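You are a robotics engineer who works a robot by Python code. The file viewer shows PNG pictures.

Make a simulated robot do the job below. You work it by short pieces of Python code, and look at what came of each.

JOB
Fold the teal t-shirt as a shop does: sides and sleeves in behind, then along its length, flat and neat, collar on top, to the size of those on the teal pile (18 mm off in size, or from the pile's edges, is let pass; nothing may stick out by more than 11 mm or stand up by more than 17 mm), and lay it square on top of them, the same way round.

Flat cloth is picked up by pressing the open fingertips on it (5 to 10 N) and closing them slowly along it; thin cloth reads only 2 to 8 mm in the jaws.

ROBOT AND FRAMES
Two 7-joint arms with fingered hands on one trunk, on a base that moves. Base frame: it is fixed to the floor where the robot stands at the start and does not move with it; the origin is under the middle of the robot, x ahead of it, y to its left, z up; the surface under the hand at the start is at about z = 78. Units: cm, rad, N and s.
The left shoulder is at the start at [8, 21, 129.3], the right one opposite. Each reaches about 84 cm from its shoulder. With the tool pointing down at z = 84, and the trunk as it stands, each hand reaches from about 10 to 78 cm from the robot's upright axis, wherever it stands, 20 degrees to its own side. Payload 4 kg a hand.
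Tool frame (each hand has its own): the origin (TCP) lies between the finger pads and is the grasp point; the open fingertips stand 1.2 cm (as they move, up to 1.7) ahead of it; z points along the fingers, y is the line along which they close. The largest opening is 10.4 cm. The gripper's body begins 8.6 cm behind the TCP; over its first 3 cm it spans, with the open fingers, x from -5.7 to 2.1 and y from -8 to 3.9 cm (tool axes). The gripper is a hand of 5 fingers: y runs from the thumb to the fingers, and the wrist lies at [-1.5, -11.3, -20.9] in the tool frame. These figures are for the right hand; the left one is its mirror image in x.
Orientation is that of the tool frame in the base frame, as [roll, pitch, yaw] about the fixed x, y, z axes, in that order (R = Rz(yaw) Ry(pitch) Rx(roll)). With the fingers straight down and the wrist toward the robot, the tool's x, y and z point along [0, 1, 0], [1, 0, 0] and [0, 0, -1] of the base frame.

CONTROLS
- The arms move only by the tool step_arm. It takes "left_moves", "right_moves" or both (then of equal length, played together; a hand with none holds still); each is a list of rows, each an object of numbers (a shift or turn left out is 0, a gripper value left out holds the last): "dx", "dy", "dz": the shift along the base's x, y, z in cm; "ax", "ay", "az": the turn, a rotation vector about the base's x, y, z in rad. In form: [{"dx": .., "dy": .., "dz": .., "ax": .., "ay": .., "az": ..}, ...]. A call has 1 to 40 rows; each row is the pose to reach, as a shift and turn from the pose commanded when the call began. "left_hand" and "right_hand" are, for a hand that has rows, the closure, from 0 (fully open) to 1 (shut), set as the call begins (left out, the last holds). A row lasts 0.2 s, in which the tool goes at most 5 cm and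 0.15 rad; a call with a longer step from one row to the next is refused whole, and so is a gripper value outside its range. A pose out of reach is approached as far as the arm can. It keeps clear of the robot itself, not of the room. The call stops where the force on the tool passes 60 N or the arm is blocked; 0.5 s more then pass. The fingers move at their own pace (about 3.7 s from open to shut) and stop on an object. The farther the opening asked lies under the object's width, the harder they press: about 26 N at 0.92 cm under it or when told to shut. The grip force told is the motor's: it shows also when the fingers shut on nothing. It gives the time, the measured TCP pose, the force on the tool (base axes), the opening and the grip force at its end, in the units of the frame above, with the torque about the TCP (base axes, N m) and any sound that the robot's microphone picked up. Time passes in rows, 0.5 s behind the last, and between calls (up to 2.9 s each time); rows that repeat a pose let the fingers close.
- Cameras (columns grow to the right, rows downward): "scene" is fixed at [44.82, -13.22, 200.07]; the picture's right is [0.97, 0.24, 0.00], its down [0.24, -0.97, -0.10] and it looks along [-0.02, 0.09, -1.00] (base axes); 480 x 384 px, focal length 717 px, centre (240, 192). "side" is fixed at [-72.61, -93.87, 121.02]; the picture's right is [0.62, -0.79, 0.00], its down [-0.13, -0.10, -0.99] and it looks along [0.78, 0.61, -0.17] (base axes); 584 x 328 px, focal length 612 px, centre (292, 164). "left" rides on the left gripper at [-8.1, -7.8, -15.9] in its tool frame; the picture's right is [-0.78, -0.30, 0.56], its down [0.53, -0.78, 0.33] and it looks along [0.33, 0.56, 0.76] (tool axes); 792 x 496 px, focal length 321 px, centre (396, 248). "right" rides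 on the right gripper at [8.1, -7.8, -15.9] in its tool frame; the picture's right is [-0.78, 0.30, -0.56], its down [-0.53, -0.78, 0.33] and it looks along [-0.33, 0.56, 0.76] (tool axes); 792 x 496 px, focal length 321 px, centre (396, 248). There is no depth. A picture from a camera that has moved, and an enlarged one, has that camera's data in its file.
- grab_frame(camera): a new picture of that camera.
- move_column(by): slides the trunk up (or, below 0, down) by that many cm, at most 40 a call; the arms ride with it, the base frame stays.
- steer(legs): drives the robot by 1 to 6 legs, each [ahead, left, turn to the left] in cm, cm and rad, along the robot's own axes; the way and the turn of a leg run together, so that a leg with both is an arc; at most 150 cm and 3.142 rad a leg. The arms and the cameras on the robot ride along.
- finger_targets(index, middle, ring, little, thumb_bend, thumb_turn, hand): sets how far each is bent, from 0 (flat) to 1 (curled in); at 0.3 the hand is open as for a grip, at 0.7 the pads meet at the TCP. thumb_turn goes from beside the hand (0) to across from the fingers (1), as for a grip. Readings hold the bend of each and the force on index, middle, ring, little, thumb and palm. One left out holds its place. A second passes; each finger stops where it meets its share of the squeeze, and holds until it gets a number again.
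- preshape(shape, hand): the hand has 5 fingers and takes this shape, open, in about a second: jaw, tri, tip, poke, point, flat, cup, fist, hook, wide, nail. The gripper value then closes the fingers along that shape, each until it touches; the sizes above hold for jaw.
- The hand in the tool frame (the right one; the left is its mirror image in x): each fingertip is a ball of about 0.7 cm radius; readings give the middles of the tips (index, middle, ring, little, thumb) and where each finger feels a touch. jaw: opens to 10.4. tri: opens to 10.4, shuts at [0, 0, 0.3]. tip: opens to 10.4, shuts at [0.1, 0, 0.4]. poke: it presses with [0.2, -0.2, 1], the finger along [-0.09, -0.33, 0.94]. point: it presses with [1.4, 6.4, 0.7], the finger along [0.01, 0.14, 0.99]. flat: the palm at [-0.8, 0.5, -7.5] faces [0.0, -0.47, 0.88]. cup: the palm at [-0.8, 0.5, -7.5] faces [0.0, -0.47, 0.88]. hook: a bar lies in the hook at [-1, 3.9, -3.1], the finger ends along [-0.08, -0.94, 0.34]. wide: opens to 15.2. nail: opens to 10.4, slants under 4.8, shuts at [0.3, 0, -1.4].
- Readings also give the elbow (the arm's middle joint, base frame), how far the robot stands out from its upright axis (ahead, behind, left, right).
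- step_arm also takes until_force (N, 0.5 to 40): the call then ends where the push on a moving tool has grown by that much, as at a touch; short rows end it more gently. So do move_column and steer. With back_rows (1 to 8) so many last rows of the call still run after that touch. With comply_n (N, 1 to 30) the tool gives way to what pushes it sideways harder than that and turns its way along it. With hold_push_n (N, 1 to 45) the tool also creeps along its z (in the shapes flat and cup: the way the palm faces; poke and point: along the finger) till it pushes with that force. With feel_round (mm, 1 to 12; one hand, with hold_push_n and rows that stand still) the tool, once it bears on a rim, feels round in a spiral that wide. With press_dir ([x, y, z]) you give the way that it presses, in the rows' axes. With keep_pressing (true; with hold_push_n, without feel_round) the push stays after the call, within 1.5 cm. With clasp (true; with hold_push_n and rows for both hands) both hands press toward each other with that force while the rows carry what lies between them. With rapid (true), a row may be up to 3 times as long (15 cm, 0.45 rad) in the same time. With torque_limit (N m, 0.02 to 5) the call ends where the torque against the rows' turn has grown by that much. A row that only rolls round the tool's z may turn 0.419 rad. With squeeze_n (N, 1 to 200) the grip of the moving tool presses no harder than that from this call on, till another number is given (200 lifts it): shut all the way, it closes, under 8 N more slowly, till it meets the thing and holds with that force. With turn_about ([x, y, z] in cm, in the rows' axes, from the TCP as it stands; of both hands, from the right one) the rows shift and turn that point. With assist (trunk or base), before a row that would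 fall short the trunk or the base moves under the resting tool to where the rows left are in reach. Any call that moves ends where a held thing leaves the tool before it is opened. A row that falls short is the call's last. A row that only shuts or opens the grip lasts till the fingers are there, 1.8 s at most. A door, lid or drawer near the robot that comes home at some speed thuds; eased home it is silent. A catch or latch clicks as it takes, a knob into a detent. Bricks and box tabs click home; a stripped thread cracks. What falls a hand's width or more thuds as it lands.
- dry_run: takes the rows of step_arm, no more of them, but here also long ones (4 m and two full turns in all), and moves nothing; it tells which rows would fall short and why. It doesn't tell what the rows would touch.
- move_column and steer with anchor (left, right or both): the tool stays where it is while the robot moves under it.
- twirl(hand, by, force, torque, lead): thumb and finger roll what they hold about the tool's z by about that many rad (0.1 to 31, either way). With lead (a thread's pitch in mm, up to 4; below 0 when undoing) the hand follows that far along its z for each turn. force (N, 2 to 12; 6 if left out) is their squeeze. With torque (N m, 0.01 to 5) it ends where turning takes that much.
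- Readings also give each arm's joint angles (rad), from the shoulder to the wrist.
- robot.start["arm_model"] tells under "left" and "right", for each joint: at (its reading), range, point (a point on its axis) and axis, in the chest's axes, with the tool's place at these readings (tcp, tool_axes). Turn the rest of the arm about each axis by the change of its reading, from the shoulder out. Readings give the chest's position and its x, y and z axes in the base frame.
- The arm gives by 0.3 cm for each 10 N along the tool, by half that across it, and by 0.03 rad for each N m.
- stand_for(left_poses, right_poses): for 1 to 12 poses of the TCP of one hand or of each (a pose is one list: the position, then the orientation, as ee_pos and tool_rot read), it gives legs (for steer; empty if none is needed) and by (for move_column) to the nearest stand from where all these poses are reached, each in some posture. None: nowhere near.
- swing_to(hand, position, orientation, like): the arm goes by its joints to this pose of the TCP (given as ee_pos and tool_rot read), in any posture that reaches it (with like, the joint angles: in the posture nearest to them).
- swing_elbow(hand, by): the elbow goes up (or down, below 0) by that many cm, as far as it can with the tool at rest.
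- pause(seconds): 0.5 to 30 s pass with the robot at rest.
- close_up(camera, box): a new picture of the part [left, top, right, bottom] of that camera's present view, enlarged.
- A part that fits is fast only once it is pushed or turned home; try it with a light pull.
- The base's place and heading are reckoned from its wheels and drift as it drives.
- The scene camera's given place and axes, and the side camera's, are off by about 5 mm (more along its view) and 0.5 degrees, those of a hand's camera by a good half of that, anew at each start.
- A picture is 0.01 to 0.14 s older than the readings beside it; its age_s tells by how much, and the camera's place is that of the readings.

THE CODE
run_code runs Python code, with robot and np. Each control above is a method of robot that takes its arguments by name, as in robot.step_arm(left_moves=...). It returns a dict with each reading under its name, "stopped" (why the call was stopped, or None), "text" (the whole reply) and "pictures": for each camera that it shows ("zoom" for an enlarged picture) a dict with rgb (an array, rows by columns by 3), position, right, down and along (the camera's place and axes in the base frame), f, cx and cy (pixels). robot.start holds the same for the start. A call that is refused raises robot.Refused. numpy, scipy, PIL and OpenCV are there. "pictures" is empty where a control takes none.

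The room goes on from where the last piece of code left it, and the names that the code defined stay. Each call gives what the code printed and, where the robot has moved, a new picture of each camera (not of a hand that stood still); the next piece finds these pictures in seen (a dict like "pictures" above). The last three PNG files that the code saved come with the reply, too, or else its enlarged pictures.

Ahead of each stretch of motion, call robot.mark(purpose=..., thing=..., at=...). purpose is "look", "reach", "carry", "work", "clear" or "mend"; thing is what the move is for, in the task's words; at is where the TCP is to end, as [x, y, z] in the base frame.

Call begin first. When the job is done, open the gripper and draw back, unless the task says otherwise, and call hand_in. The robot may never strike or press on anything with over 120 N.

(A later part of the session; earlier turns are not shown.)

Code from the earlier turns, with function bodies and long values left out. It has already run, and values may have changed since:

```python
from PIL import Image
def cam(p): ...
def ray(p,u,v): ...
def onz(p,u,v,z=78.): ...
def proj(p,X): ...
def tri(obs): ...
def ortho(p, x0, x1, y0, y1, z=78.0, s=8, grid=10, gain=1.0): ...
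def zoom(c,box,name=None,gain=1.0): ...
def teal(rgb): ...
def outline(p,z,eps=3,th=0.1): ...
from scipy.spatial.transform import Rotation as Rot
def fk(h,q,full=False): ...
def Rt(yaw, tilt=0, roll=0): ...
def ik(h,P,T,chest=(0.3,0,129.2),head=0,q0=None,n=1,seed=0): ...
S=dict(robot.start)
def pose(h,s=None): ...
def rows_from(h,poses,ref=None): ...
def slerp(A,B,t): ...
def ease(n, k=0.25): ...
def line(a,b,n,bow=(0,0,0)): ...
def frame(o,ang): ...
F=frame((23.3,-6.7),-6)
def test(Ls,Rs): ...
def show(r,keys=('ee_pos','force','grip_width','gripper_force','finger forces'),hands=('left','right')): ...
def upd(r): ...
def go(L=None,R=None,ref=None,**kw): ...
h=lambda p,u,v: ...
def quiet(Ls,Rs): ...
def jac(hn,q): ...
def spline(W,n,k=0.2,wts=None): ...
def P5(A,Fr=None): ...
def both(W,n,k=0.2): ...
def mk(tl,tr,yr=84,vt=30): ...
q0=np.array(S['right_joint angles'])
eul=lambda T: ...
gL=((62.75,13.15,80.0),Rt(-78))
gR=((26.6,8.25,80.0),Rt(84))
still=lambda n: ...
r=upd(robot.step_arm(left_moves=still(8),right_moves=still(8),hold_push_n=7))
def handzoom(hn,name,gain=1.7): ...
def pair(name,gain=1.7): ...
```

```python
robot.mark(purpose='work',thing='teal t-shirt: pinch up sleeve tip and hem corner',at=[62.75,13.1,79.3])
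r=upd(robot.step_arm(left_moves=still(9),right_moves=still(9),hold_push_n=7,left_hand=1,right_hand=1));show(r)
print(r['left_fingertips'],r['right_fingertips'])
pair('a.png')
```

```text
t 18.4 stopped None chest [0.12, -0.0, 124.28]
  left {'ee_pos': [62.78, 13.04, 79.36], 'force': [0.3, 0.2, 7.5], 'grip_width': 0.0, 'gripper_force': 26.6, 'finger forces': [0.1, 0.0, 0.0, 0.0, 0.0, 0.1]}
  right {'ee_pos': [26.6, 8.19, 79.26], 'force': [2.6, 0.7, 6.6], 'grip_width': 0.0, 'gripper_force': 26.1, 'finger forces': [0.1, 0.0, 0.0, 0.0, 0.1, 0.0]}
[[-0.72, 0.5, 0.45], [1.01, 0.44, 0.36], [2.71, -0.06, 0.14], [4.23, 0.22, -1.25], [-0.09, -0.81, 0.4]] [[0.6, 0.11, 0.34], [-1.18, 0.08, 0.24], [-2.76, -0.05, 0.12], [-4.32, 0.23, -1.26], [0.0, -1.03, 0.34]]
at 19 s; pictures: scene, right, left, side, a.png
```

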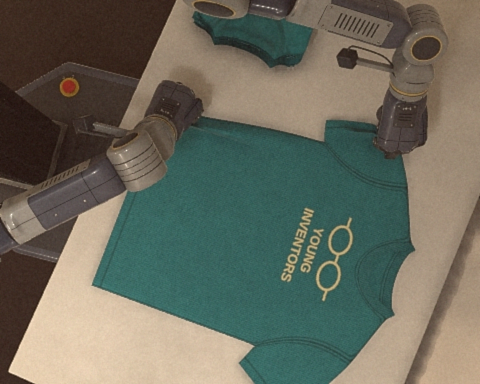

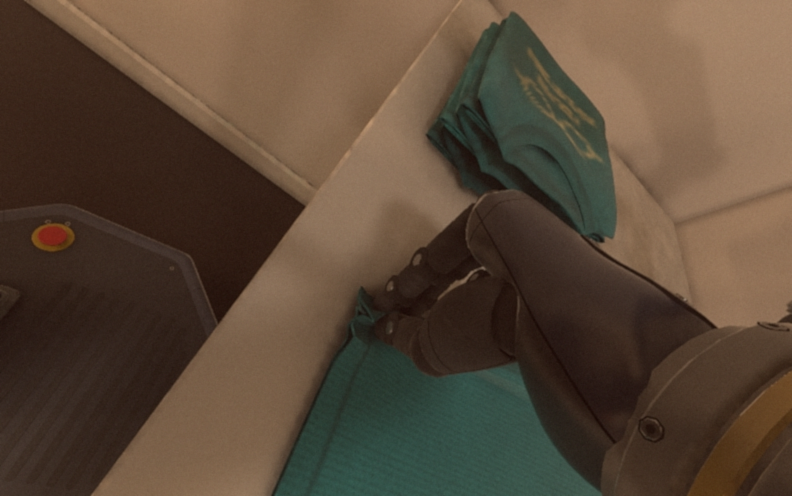

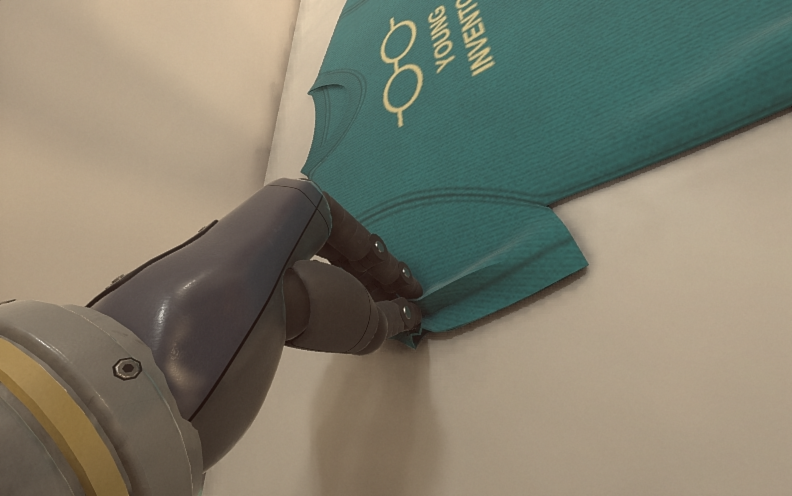

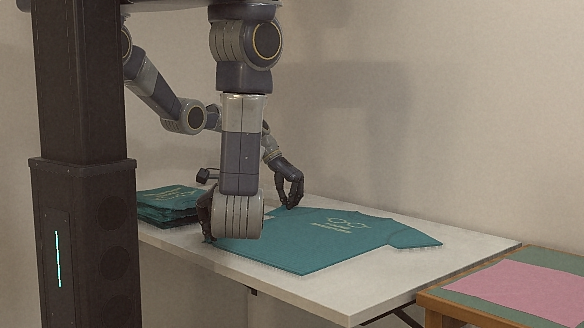

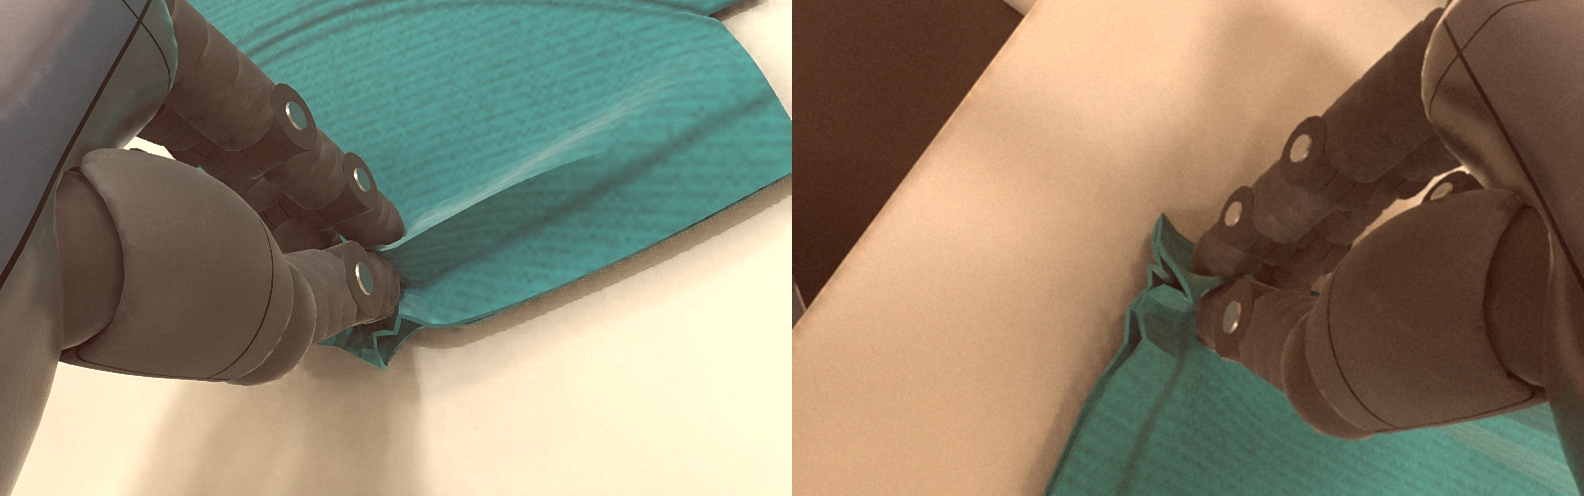

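```python
def Finv(P,Fr=None):
    Fr=Fr or F;o=Fr(0,0,0);U=Fr(1,0,0)-o;V=Fr(0,1,0)-o;d=np.array(P)-o;return np.round([d@U,d@V,d[2]],2)
print(Finv(S['left_ee_pos']),Finv(S['right_ee_pos']))
uL,uR=37.2,1.7
W=[[uL,23.8,79.4,-78,0, uR,15.1,79.3,84,0],
   [uL,23.5,84,-78,0, uR,15.3,81.5,84,0],
   [uL,23.2,90,-78,3, uR,17,84.2,84,3],
   [uL,23.5,101,-78,13, uR,21,92.8,84,13]]
L1,R1=both(W,11)
print(quiet(L1,R1))
robot.mark(purpose='work',thing='teal t-shirt: lift it by its left side to turn it over',at=L1[-1][0].tolist())
r=go(L1,R1)
pair('a.png')
```

```text
[37.2  23.76 79.36] [ 1.73 15.15 79.26]
every row is in reach
t 21.3 stopped None chest [0.34, 0.07, 124.27]
  left {'ee_pos': [62.7, 12.94, 100.6], 'force': [0.0, -0.1, 0.1], 'grip_width': 0.0, 'gripper_force': 25.9, 'finger forces': [0.1, 0.0, 0.1, 0.0, 0.0, 0.1]}
  right {'ee_pos': [27.21, 14.1, 92.45], 'force': [1.6, -0.2, -0.7], 'grip_width': 0.0, 'gripper_force': 26.4, 'finger forces': [0.1, 0.0, 0.0, 0.0, 0.1, 0.1]}
at 22 s; pictures: scene, right, left, side, a.png
```

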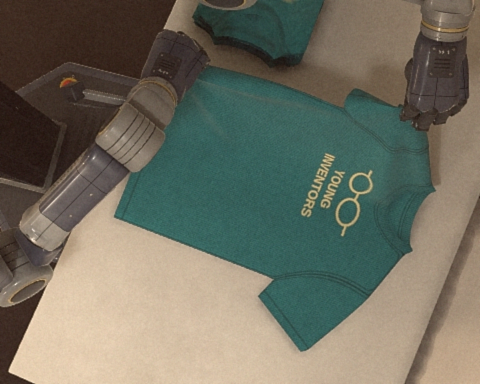

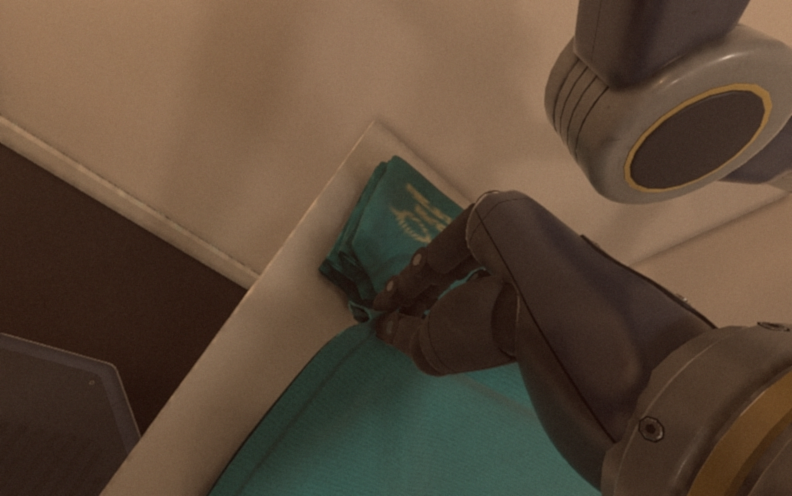

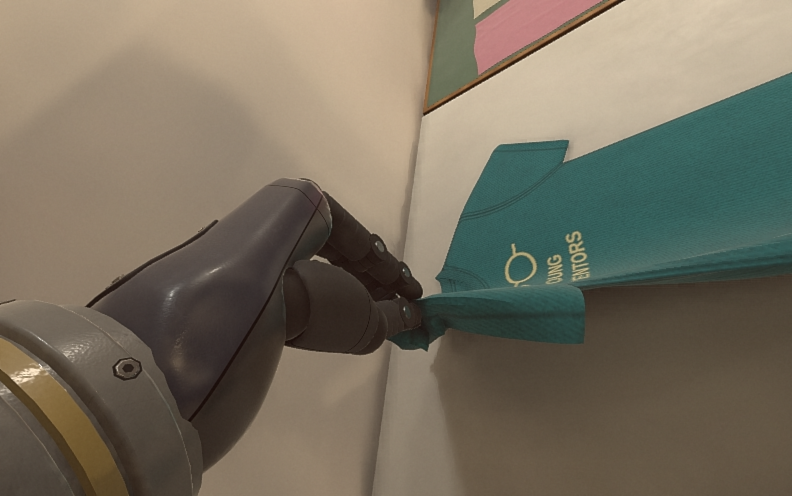

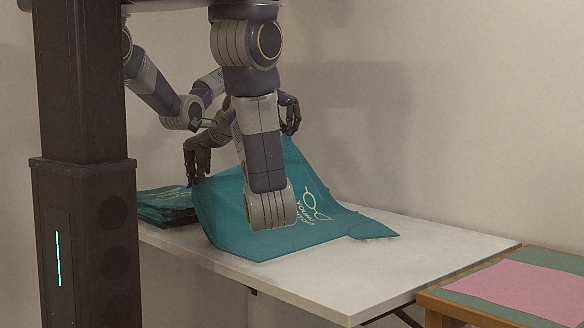

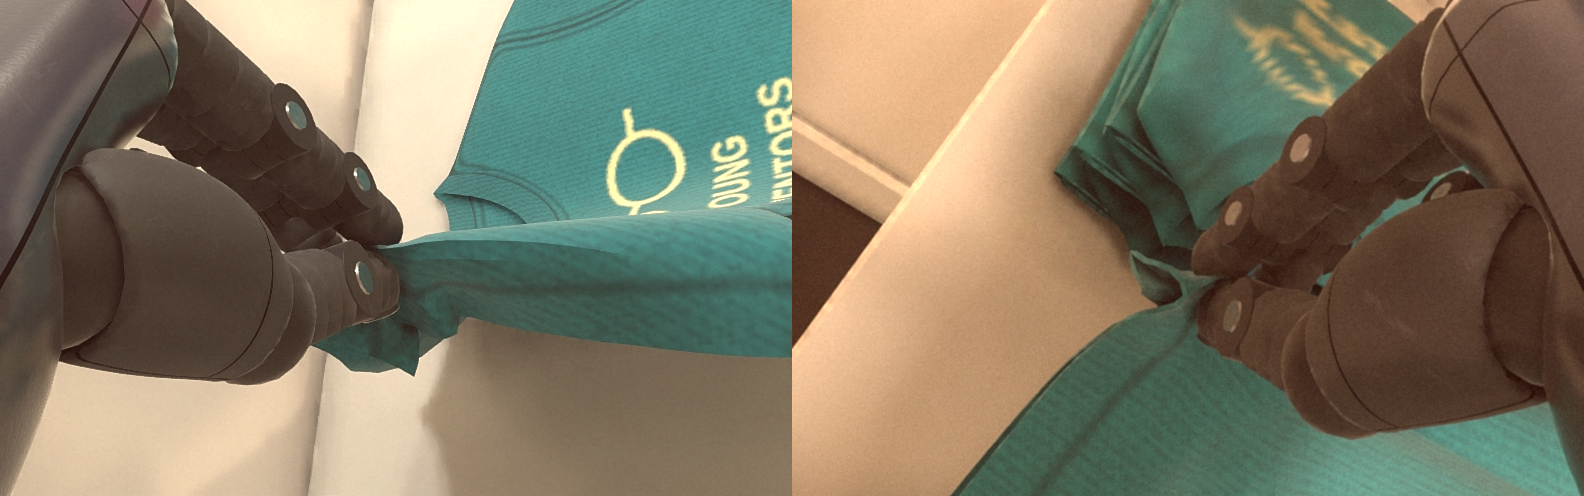

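```python
W=[[uL,23.5,100.6,-78,13, uR,21,92.5,84,13],
   [uL,24.5,117,-78,35, uR,24,108.3,84,35],
   [uL,29.5,130.5,-78,50, uR,29.5,121.8,84,48]]
L1,R1=both(W,14,0.3)
q=quiet(L1,R1);print(q)
if q.startswith('every'):
    robot.mark(purpose='work',thing='teal t-shirt: lift it by its left side to turn it over',at=L1[-1][0].tolist())
    r=go(L1,R1)
    z=zoom('side',[130,20,400,270],'a.png',1.4)
```

```text
every row is in reach
t 26.6 stopped None chest [0.37, 0.15, 124.23]
  left {'ee_pos': [63.4, 18.8, 130.56], 'force': [-1.2, -2.3, 0.9], 'grip_width': 0.0, 'gripper_force': 25.6, 'finger forces': [0.1, 0.1, 0.0, 0.1, 0.0, 0.0]}
  right {'ee_pos': [28.02, 22.44, 121.73], 'force': [3.0, -1.2, 0.2], 'grip_width': 0.0, 'gripper_force': 25.9, 'finger forces': [0.0, 0.0, 0.0, 0.0, 0.0, 0.0]}
at 27 s; pictures: scene, right, left, side, a.png
```

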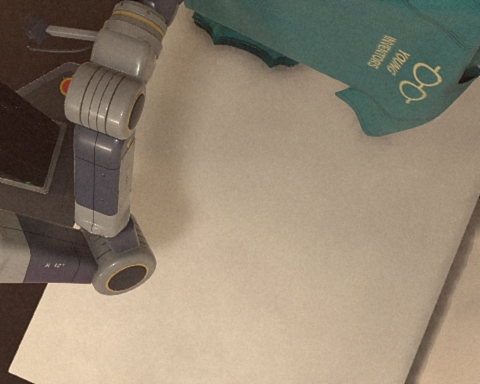

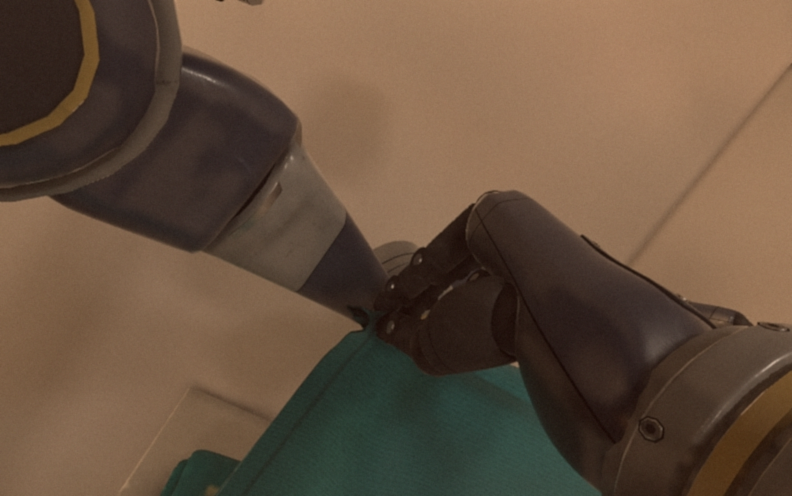

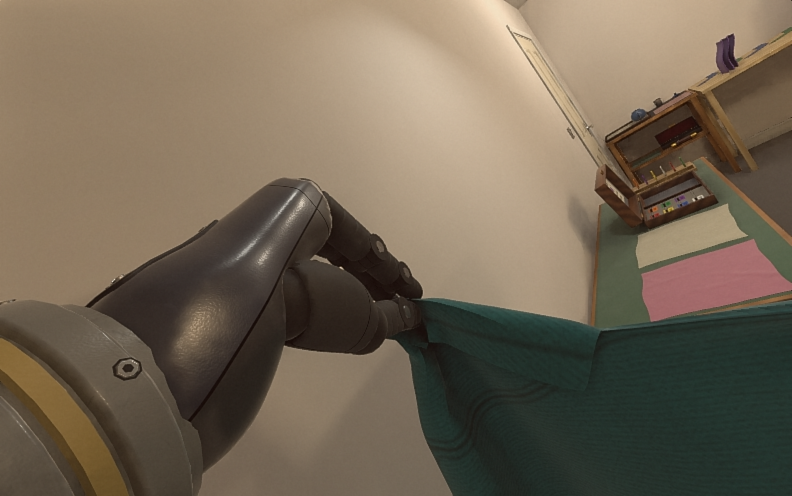

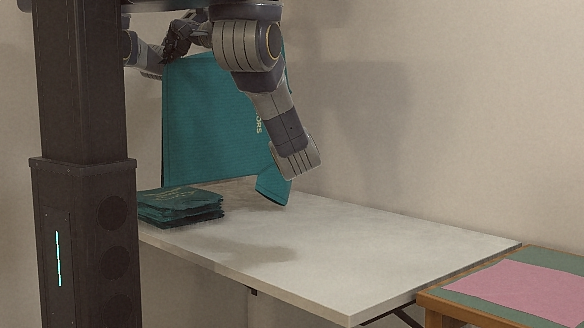

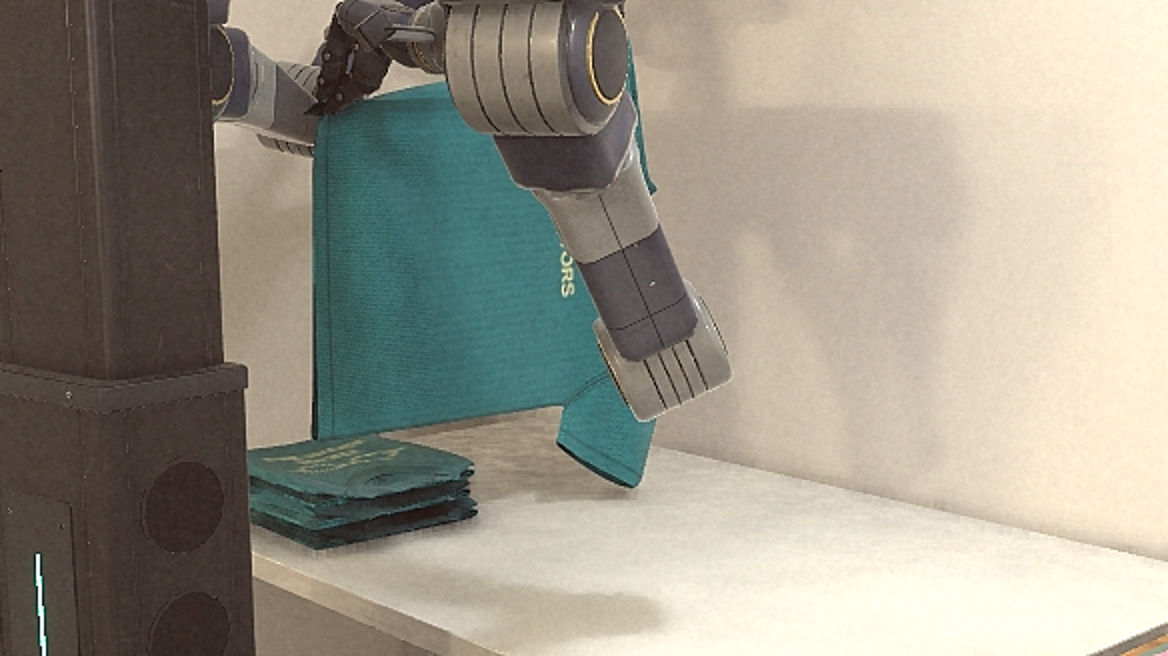

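```python
zs=zoom('side',[235,160,332,215],'a.png',1.4)
zc=zoom('scene',[320,20,480,150],'b.png',1.4)
ps=robot.grab_frame(camera='side')['pictures']['side'];pc=robot.grab_frame(camera='scene')['pictures']['scene']
for k,o in {'tip':[(ps,285.5,205.5),(pc,369,135)],'lowcorner':[(ps,255.5,189.5),(pc,335,92)],'armpit':[(ps,258,175),(pc,353,86)]}.items():
    X,e=tri(o);print(k,np.round(X,1),Finv(X),e)
print(S['right_elbow'],S['left_elbow'],S['right_joint angles'])
```

```text
tip [60.8 13.  79.8] [35.21 23.53 79.82] [array([0.9, 0.1]), array([-0.6, -1.5])]
lowcorner [53.  17.5 85.2] [27.04 27.16 85.19] [array([1.1, 0.1]), array([-0.8, -1.8])]
armpit [55.2 18.2 88.9] [29.13 28.14 88.89] [array([1.6, 0.2]), array([-1.2, -2.7])]
[27.3, -16.6, 101.6] [34.9, 33.8, 120.3] [-0.281, 0.773, -0.641, 2.056, 0.775, -1.058, 0.038]
at 28 s; pictures: a.png, b.png
```

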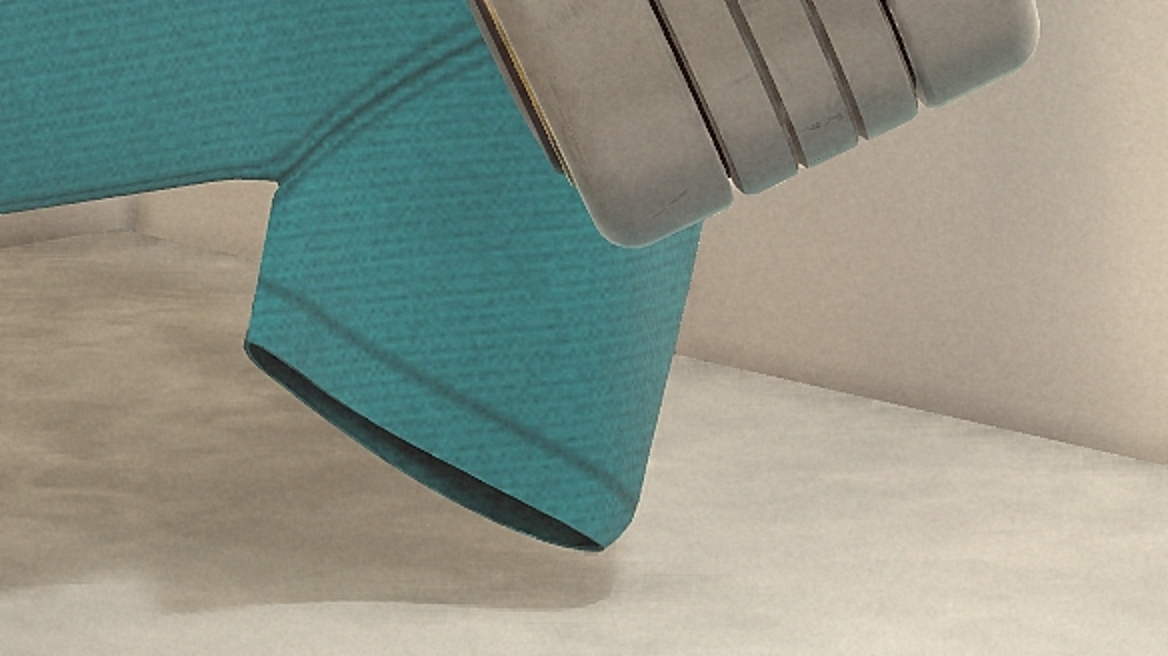

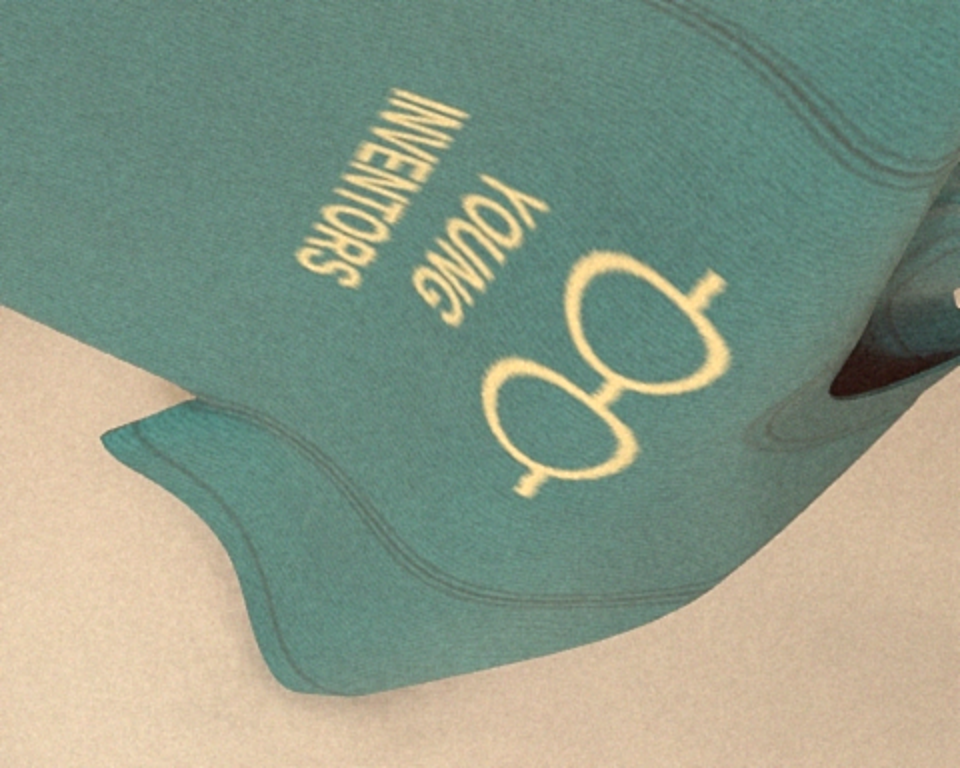

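```python
W=[[uL,29.5,130.5,-78,50, uR,29.5,121.8,84,48],
   [uL,24.5,128.0,-78,48, uR,24.5,119.3,84,46],
   [uL,17,125.0,-78,43, uR,17,116.3,84,42],
   [uL,10,120.5,-78,37, uR,10.3,111.8,84,36]]
L1,R1=both(W,9,0.25)
W2=[W[-1],[uL,-4,107,-75,18, uR,-3,98.3,84,18],[uL,-16.5,92.5,-70,0, uR,-15.5,83.8,84,0],[uL,-8,90,-72,0,uR,-12,83,84,0],[uL,-1,81,-72,0,uR,-9,80.5,84,0]]
L2,R2=both(W2,20)
q=quiet(L1+L2,R1+R2);print(q)
if quiet(L1,R1).startswith('every'):
    robot.mark(purpose='work',thing='teal t-shirt: lay it down on its front',at=L1[-1][0].tolist())
    r=go(L1,R1)
    z=zoom('side',[180,120,374,230],'a.png',1.4)
```

```text
left hand would fall short: row 21, 22 (row 21: joint 4 at its end (1 is at the shoulder); short by 1.8 cm and 0.035 rad; another posture of the arm reaches the last pose; with assist the robot looks for a place from which the rows are in reach)
t 30.9 stopped None chest [0.32, 0.01, 124.24]
  left {'ee_pos': [61.28, -0.73, 120.45], 'force': [-0.8, -2.7, 0.7], 'grip_width': 0.0, 'gripper_force': 25.6, 'finger forces': [0.1, 0.0, 0.0, 0.1, 0.0, 0.1]}
  right {'ee_pos': [26.14, 3.36, 111.84], 'force': [1.0, -1.0, 0.4], 'grip_width': 0.0, 'gripper_force': 26.1, 'finger forces': [0.0, 0.1, 0.0, 0.0, 0.0, 0.1]}
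at 32 s; pictures: scene, right, left, side, a.png
```

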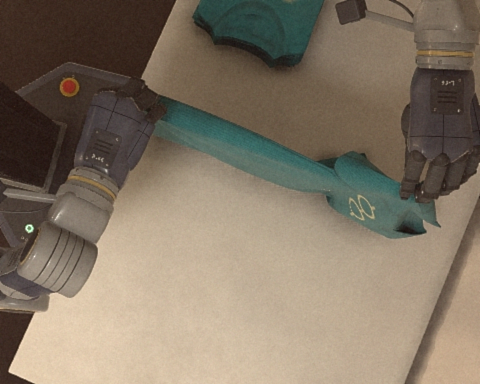

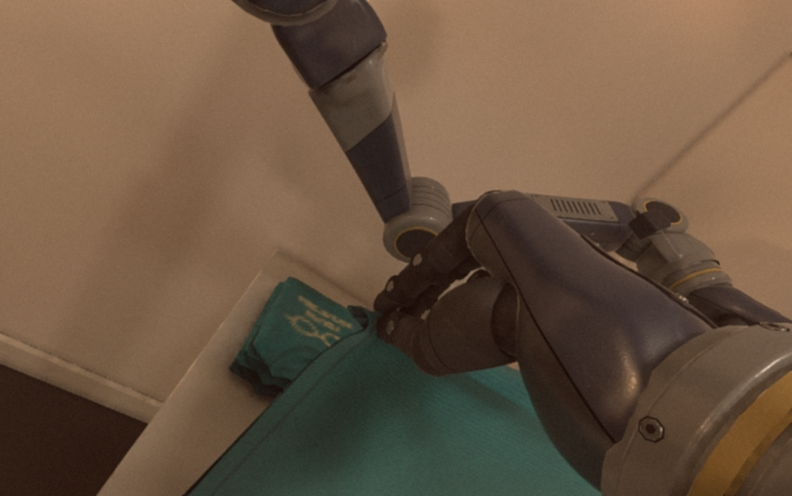

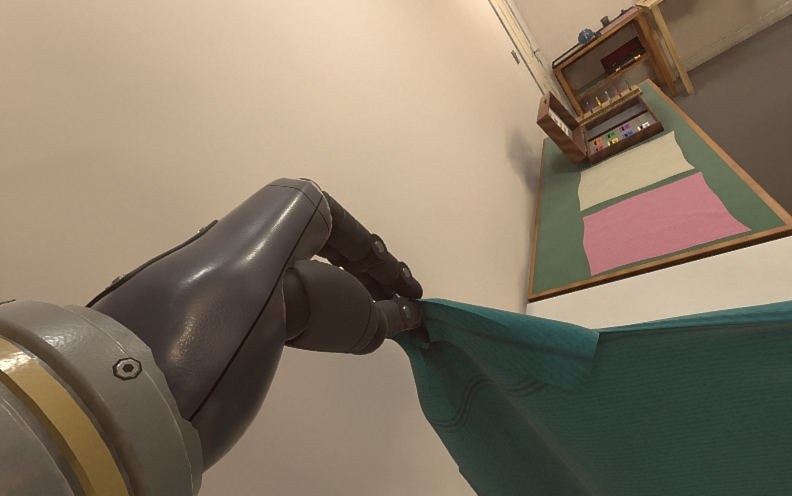

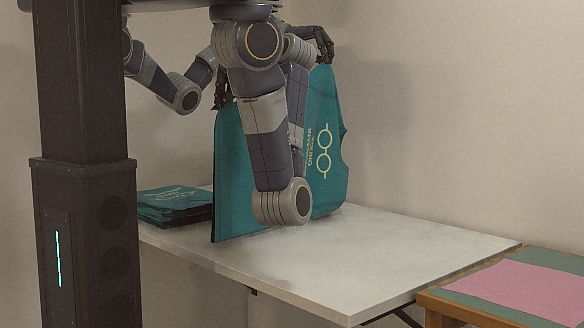

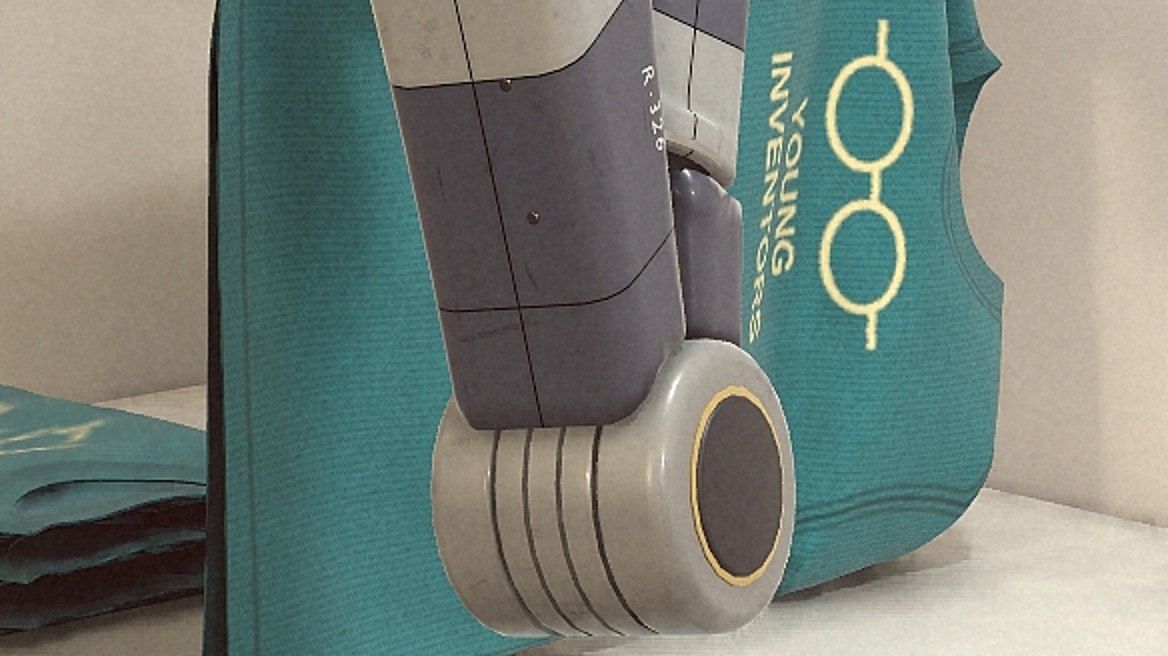

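```python
zc=zoom('scene',[300,120,460,248],'a.png',1.5)
ps=seen['side'];pc=seen['scene']
print('tip',Finv(onz(pc,365,155,78.5)),Finv(onz(pc,353,152,78.5)))
o,w=ray(ps,213,243)
for zz in (78,79,80,81): print(zz,Finv(o+w*(zz-o[2])/w[2]))
zs=zoom('side',[180,200,277,255],'b.png',1.5)
```

```text
tip [36.02 20.11 78.5 ] [33.92 19.9  78.5 ]
78 [ 1.42 14.71 78.  ]
79 [-0.62 12.12 79.  ]
80 [-2.66  9.53 80.  ]
81 [-4.7   6.94 81.  ]
at 32 s; pictures: a.png, b.png
```

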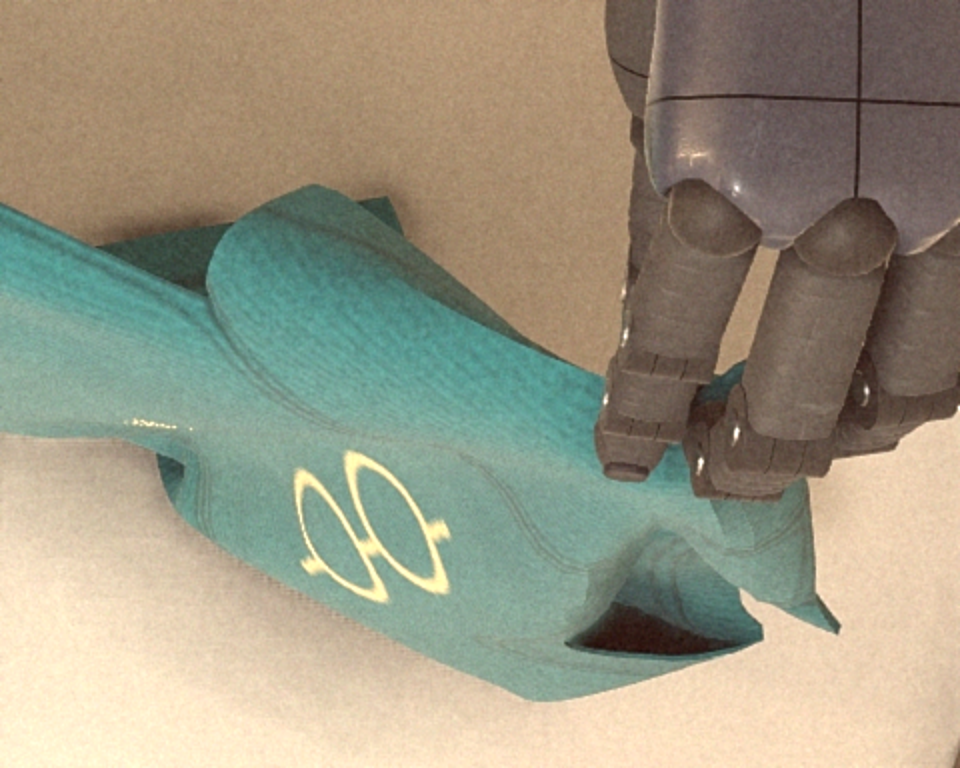

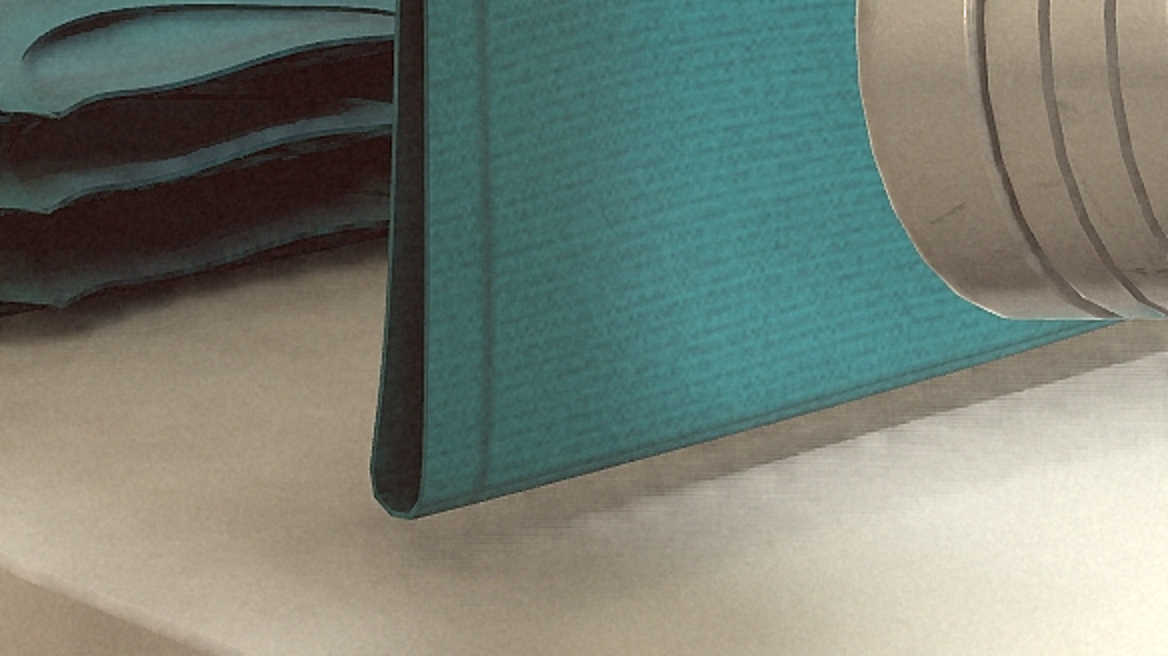

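```python
W=[[uL,10,120.5,-78,37, uR,10.3,111.8,84,36],
   [uL,4.5,117,-77,33, uR,4.5,108.3,84,31],
   [uL,-5,107.5,-73,25, uR,-5,98.8,84,18],
   [uL,-15,96,-68,20, uR,-14.8,87.3,84,0]]
L1,R1=both(W,14,0.2)
W2=[W[-1],[uL,-16,92,-68,20, uR,-16,83.8,84,0],[uL,-11,89,-72,15,uR,-14,82.5,84,0],[uL,-3,81,-75,5,uR,-11.5,80.5,84,0]]
L2,R2=both(W2,12)
q=quiet(L1+L2,R1+R2);print(q)
if quiet(L1,R1).startswith('every'):
    robot.mark(purpose='work',thing='teal t-shirt: lay it down on its front',at=L1[-1][0].tolist())
    r=go(L1,R1)
    z=zoom('side',[180,170,440,300],'a.png',1.4)
    ortho(seen['scene'],10,85,-45,35,z=78.4,s=11,grid=5,gain=1.4).save('b.png')
```

```text
every row is in reach
t 39.0 stopped None chest [0.27, -0.2, 124.22]
  left {'ee_pos': [58.77, -25.5, 96.03], 'force': [-0.2, -1.8, 0.9], 'grip_width': 0.0, 'gripper_force': 25.6, 'finger forces': [0.1, 0.0, 0.0, 0.1, 0.0, 0.0]}
  right {'ee_pos': [23.36, -21.57, 87.36], 'force': [1.6, 0.6, -0.8], 'grip_width': 0.0, 'gripper_force': 25.7, 'finger forces': [0.0, 0.0, 0.0, 0.1, 0.0, 0.0]}
at 39 s; pictures: scene, right, left, side, a.png, b.png
```

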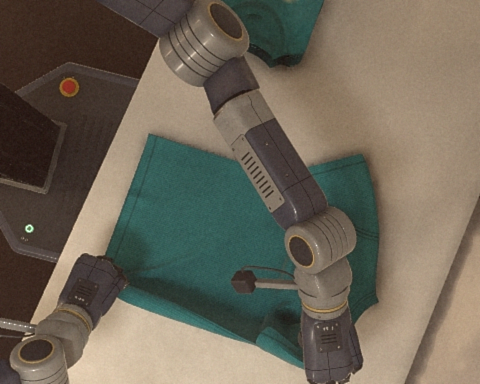

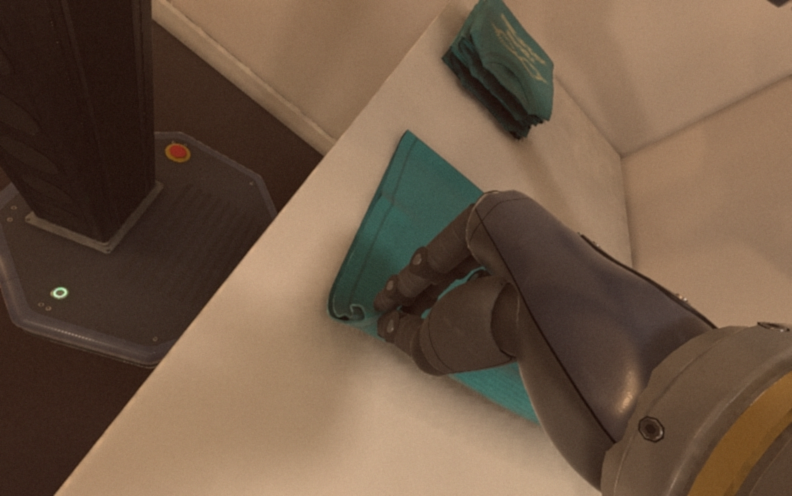

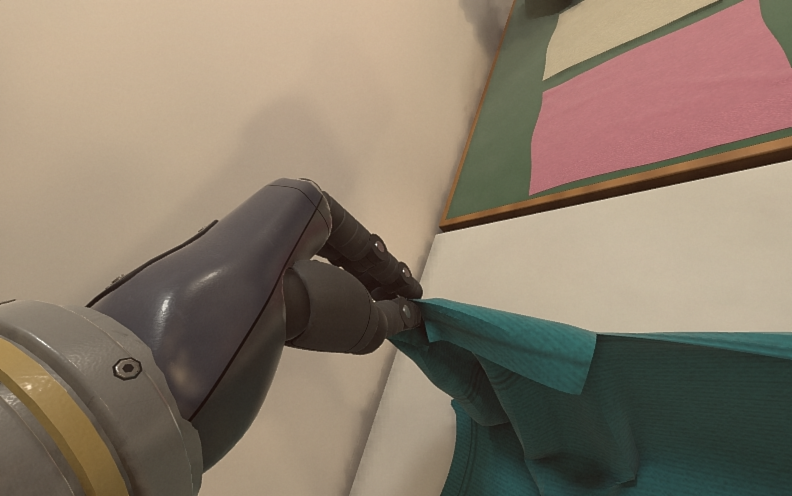

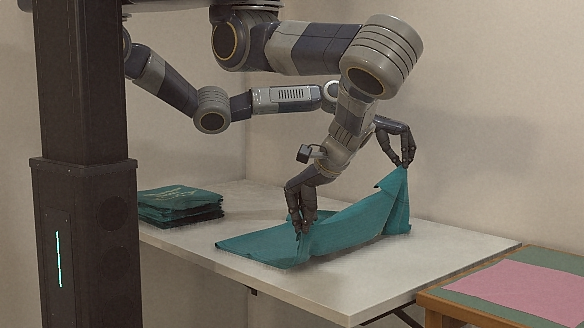

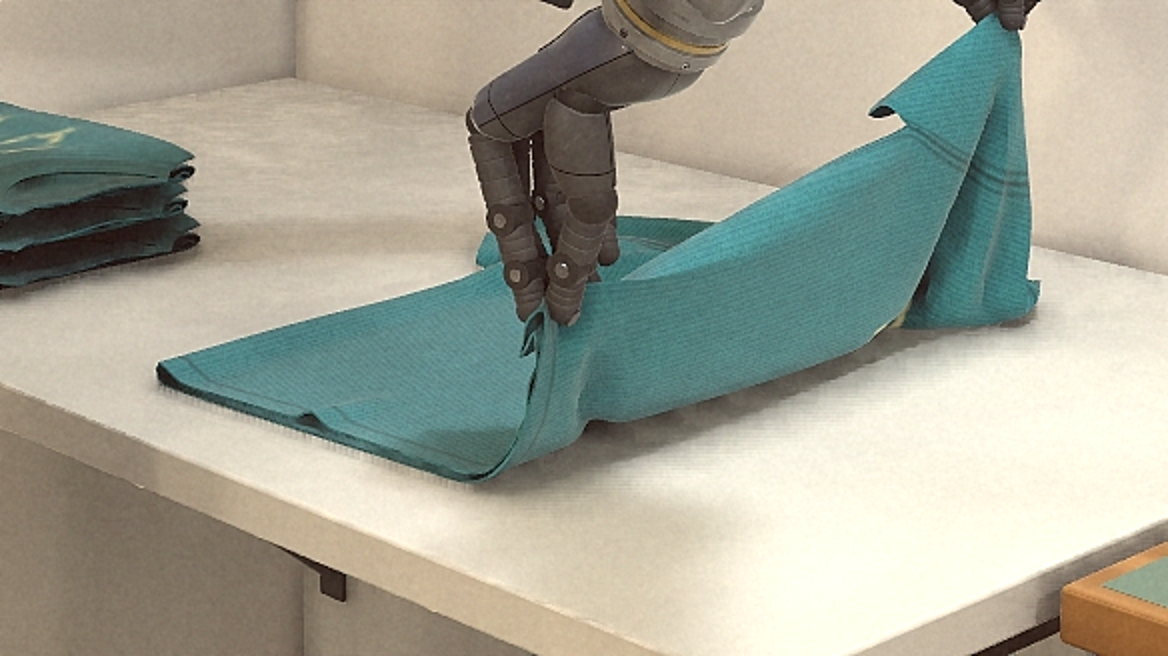

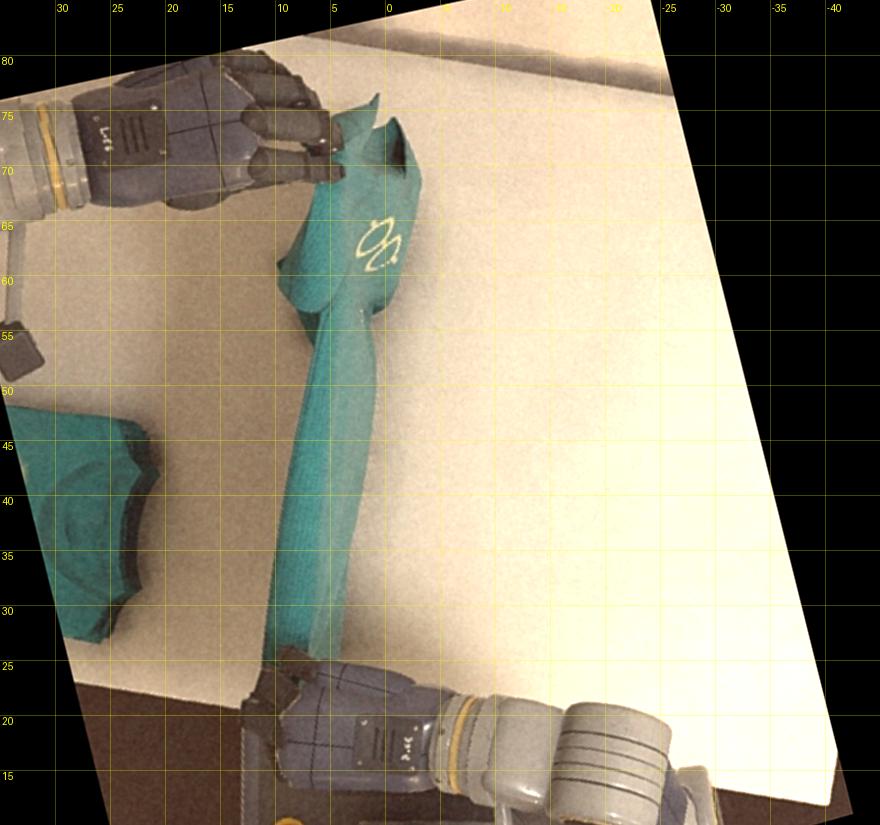

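```python
ortho(seen['scene'],10,85,-45,35,z=78.4,s=11,grid=5,gain=1.4).save('a.png')
zl=zoom('left',[360,250,760,496],'b.png',1.8)
zs=zoom('side',[340,150,446,250],'c.png',1.5)
for u,v in [(149,134),(363,154),(378,302),(379,232)]: print(Finv(onz(seen['scene'],u,v,78.4)))
print(Finv(onz(seen['right'],408,130,78.4)))
```

```text
[-6.000e-02  1.089e+01  7.840e+01]
[35.65 20.18 78.4 ]
[46.22 -2.71 78.4 ]
[42.56  8.47 78.4 ]
[ 0.25 11.68 78.4 ]
at 39 s; pictures: a.png, b.png, c.png
```

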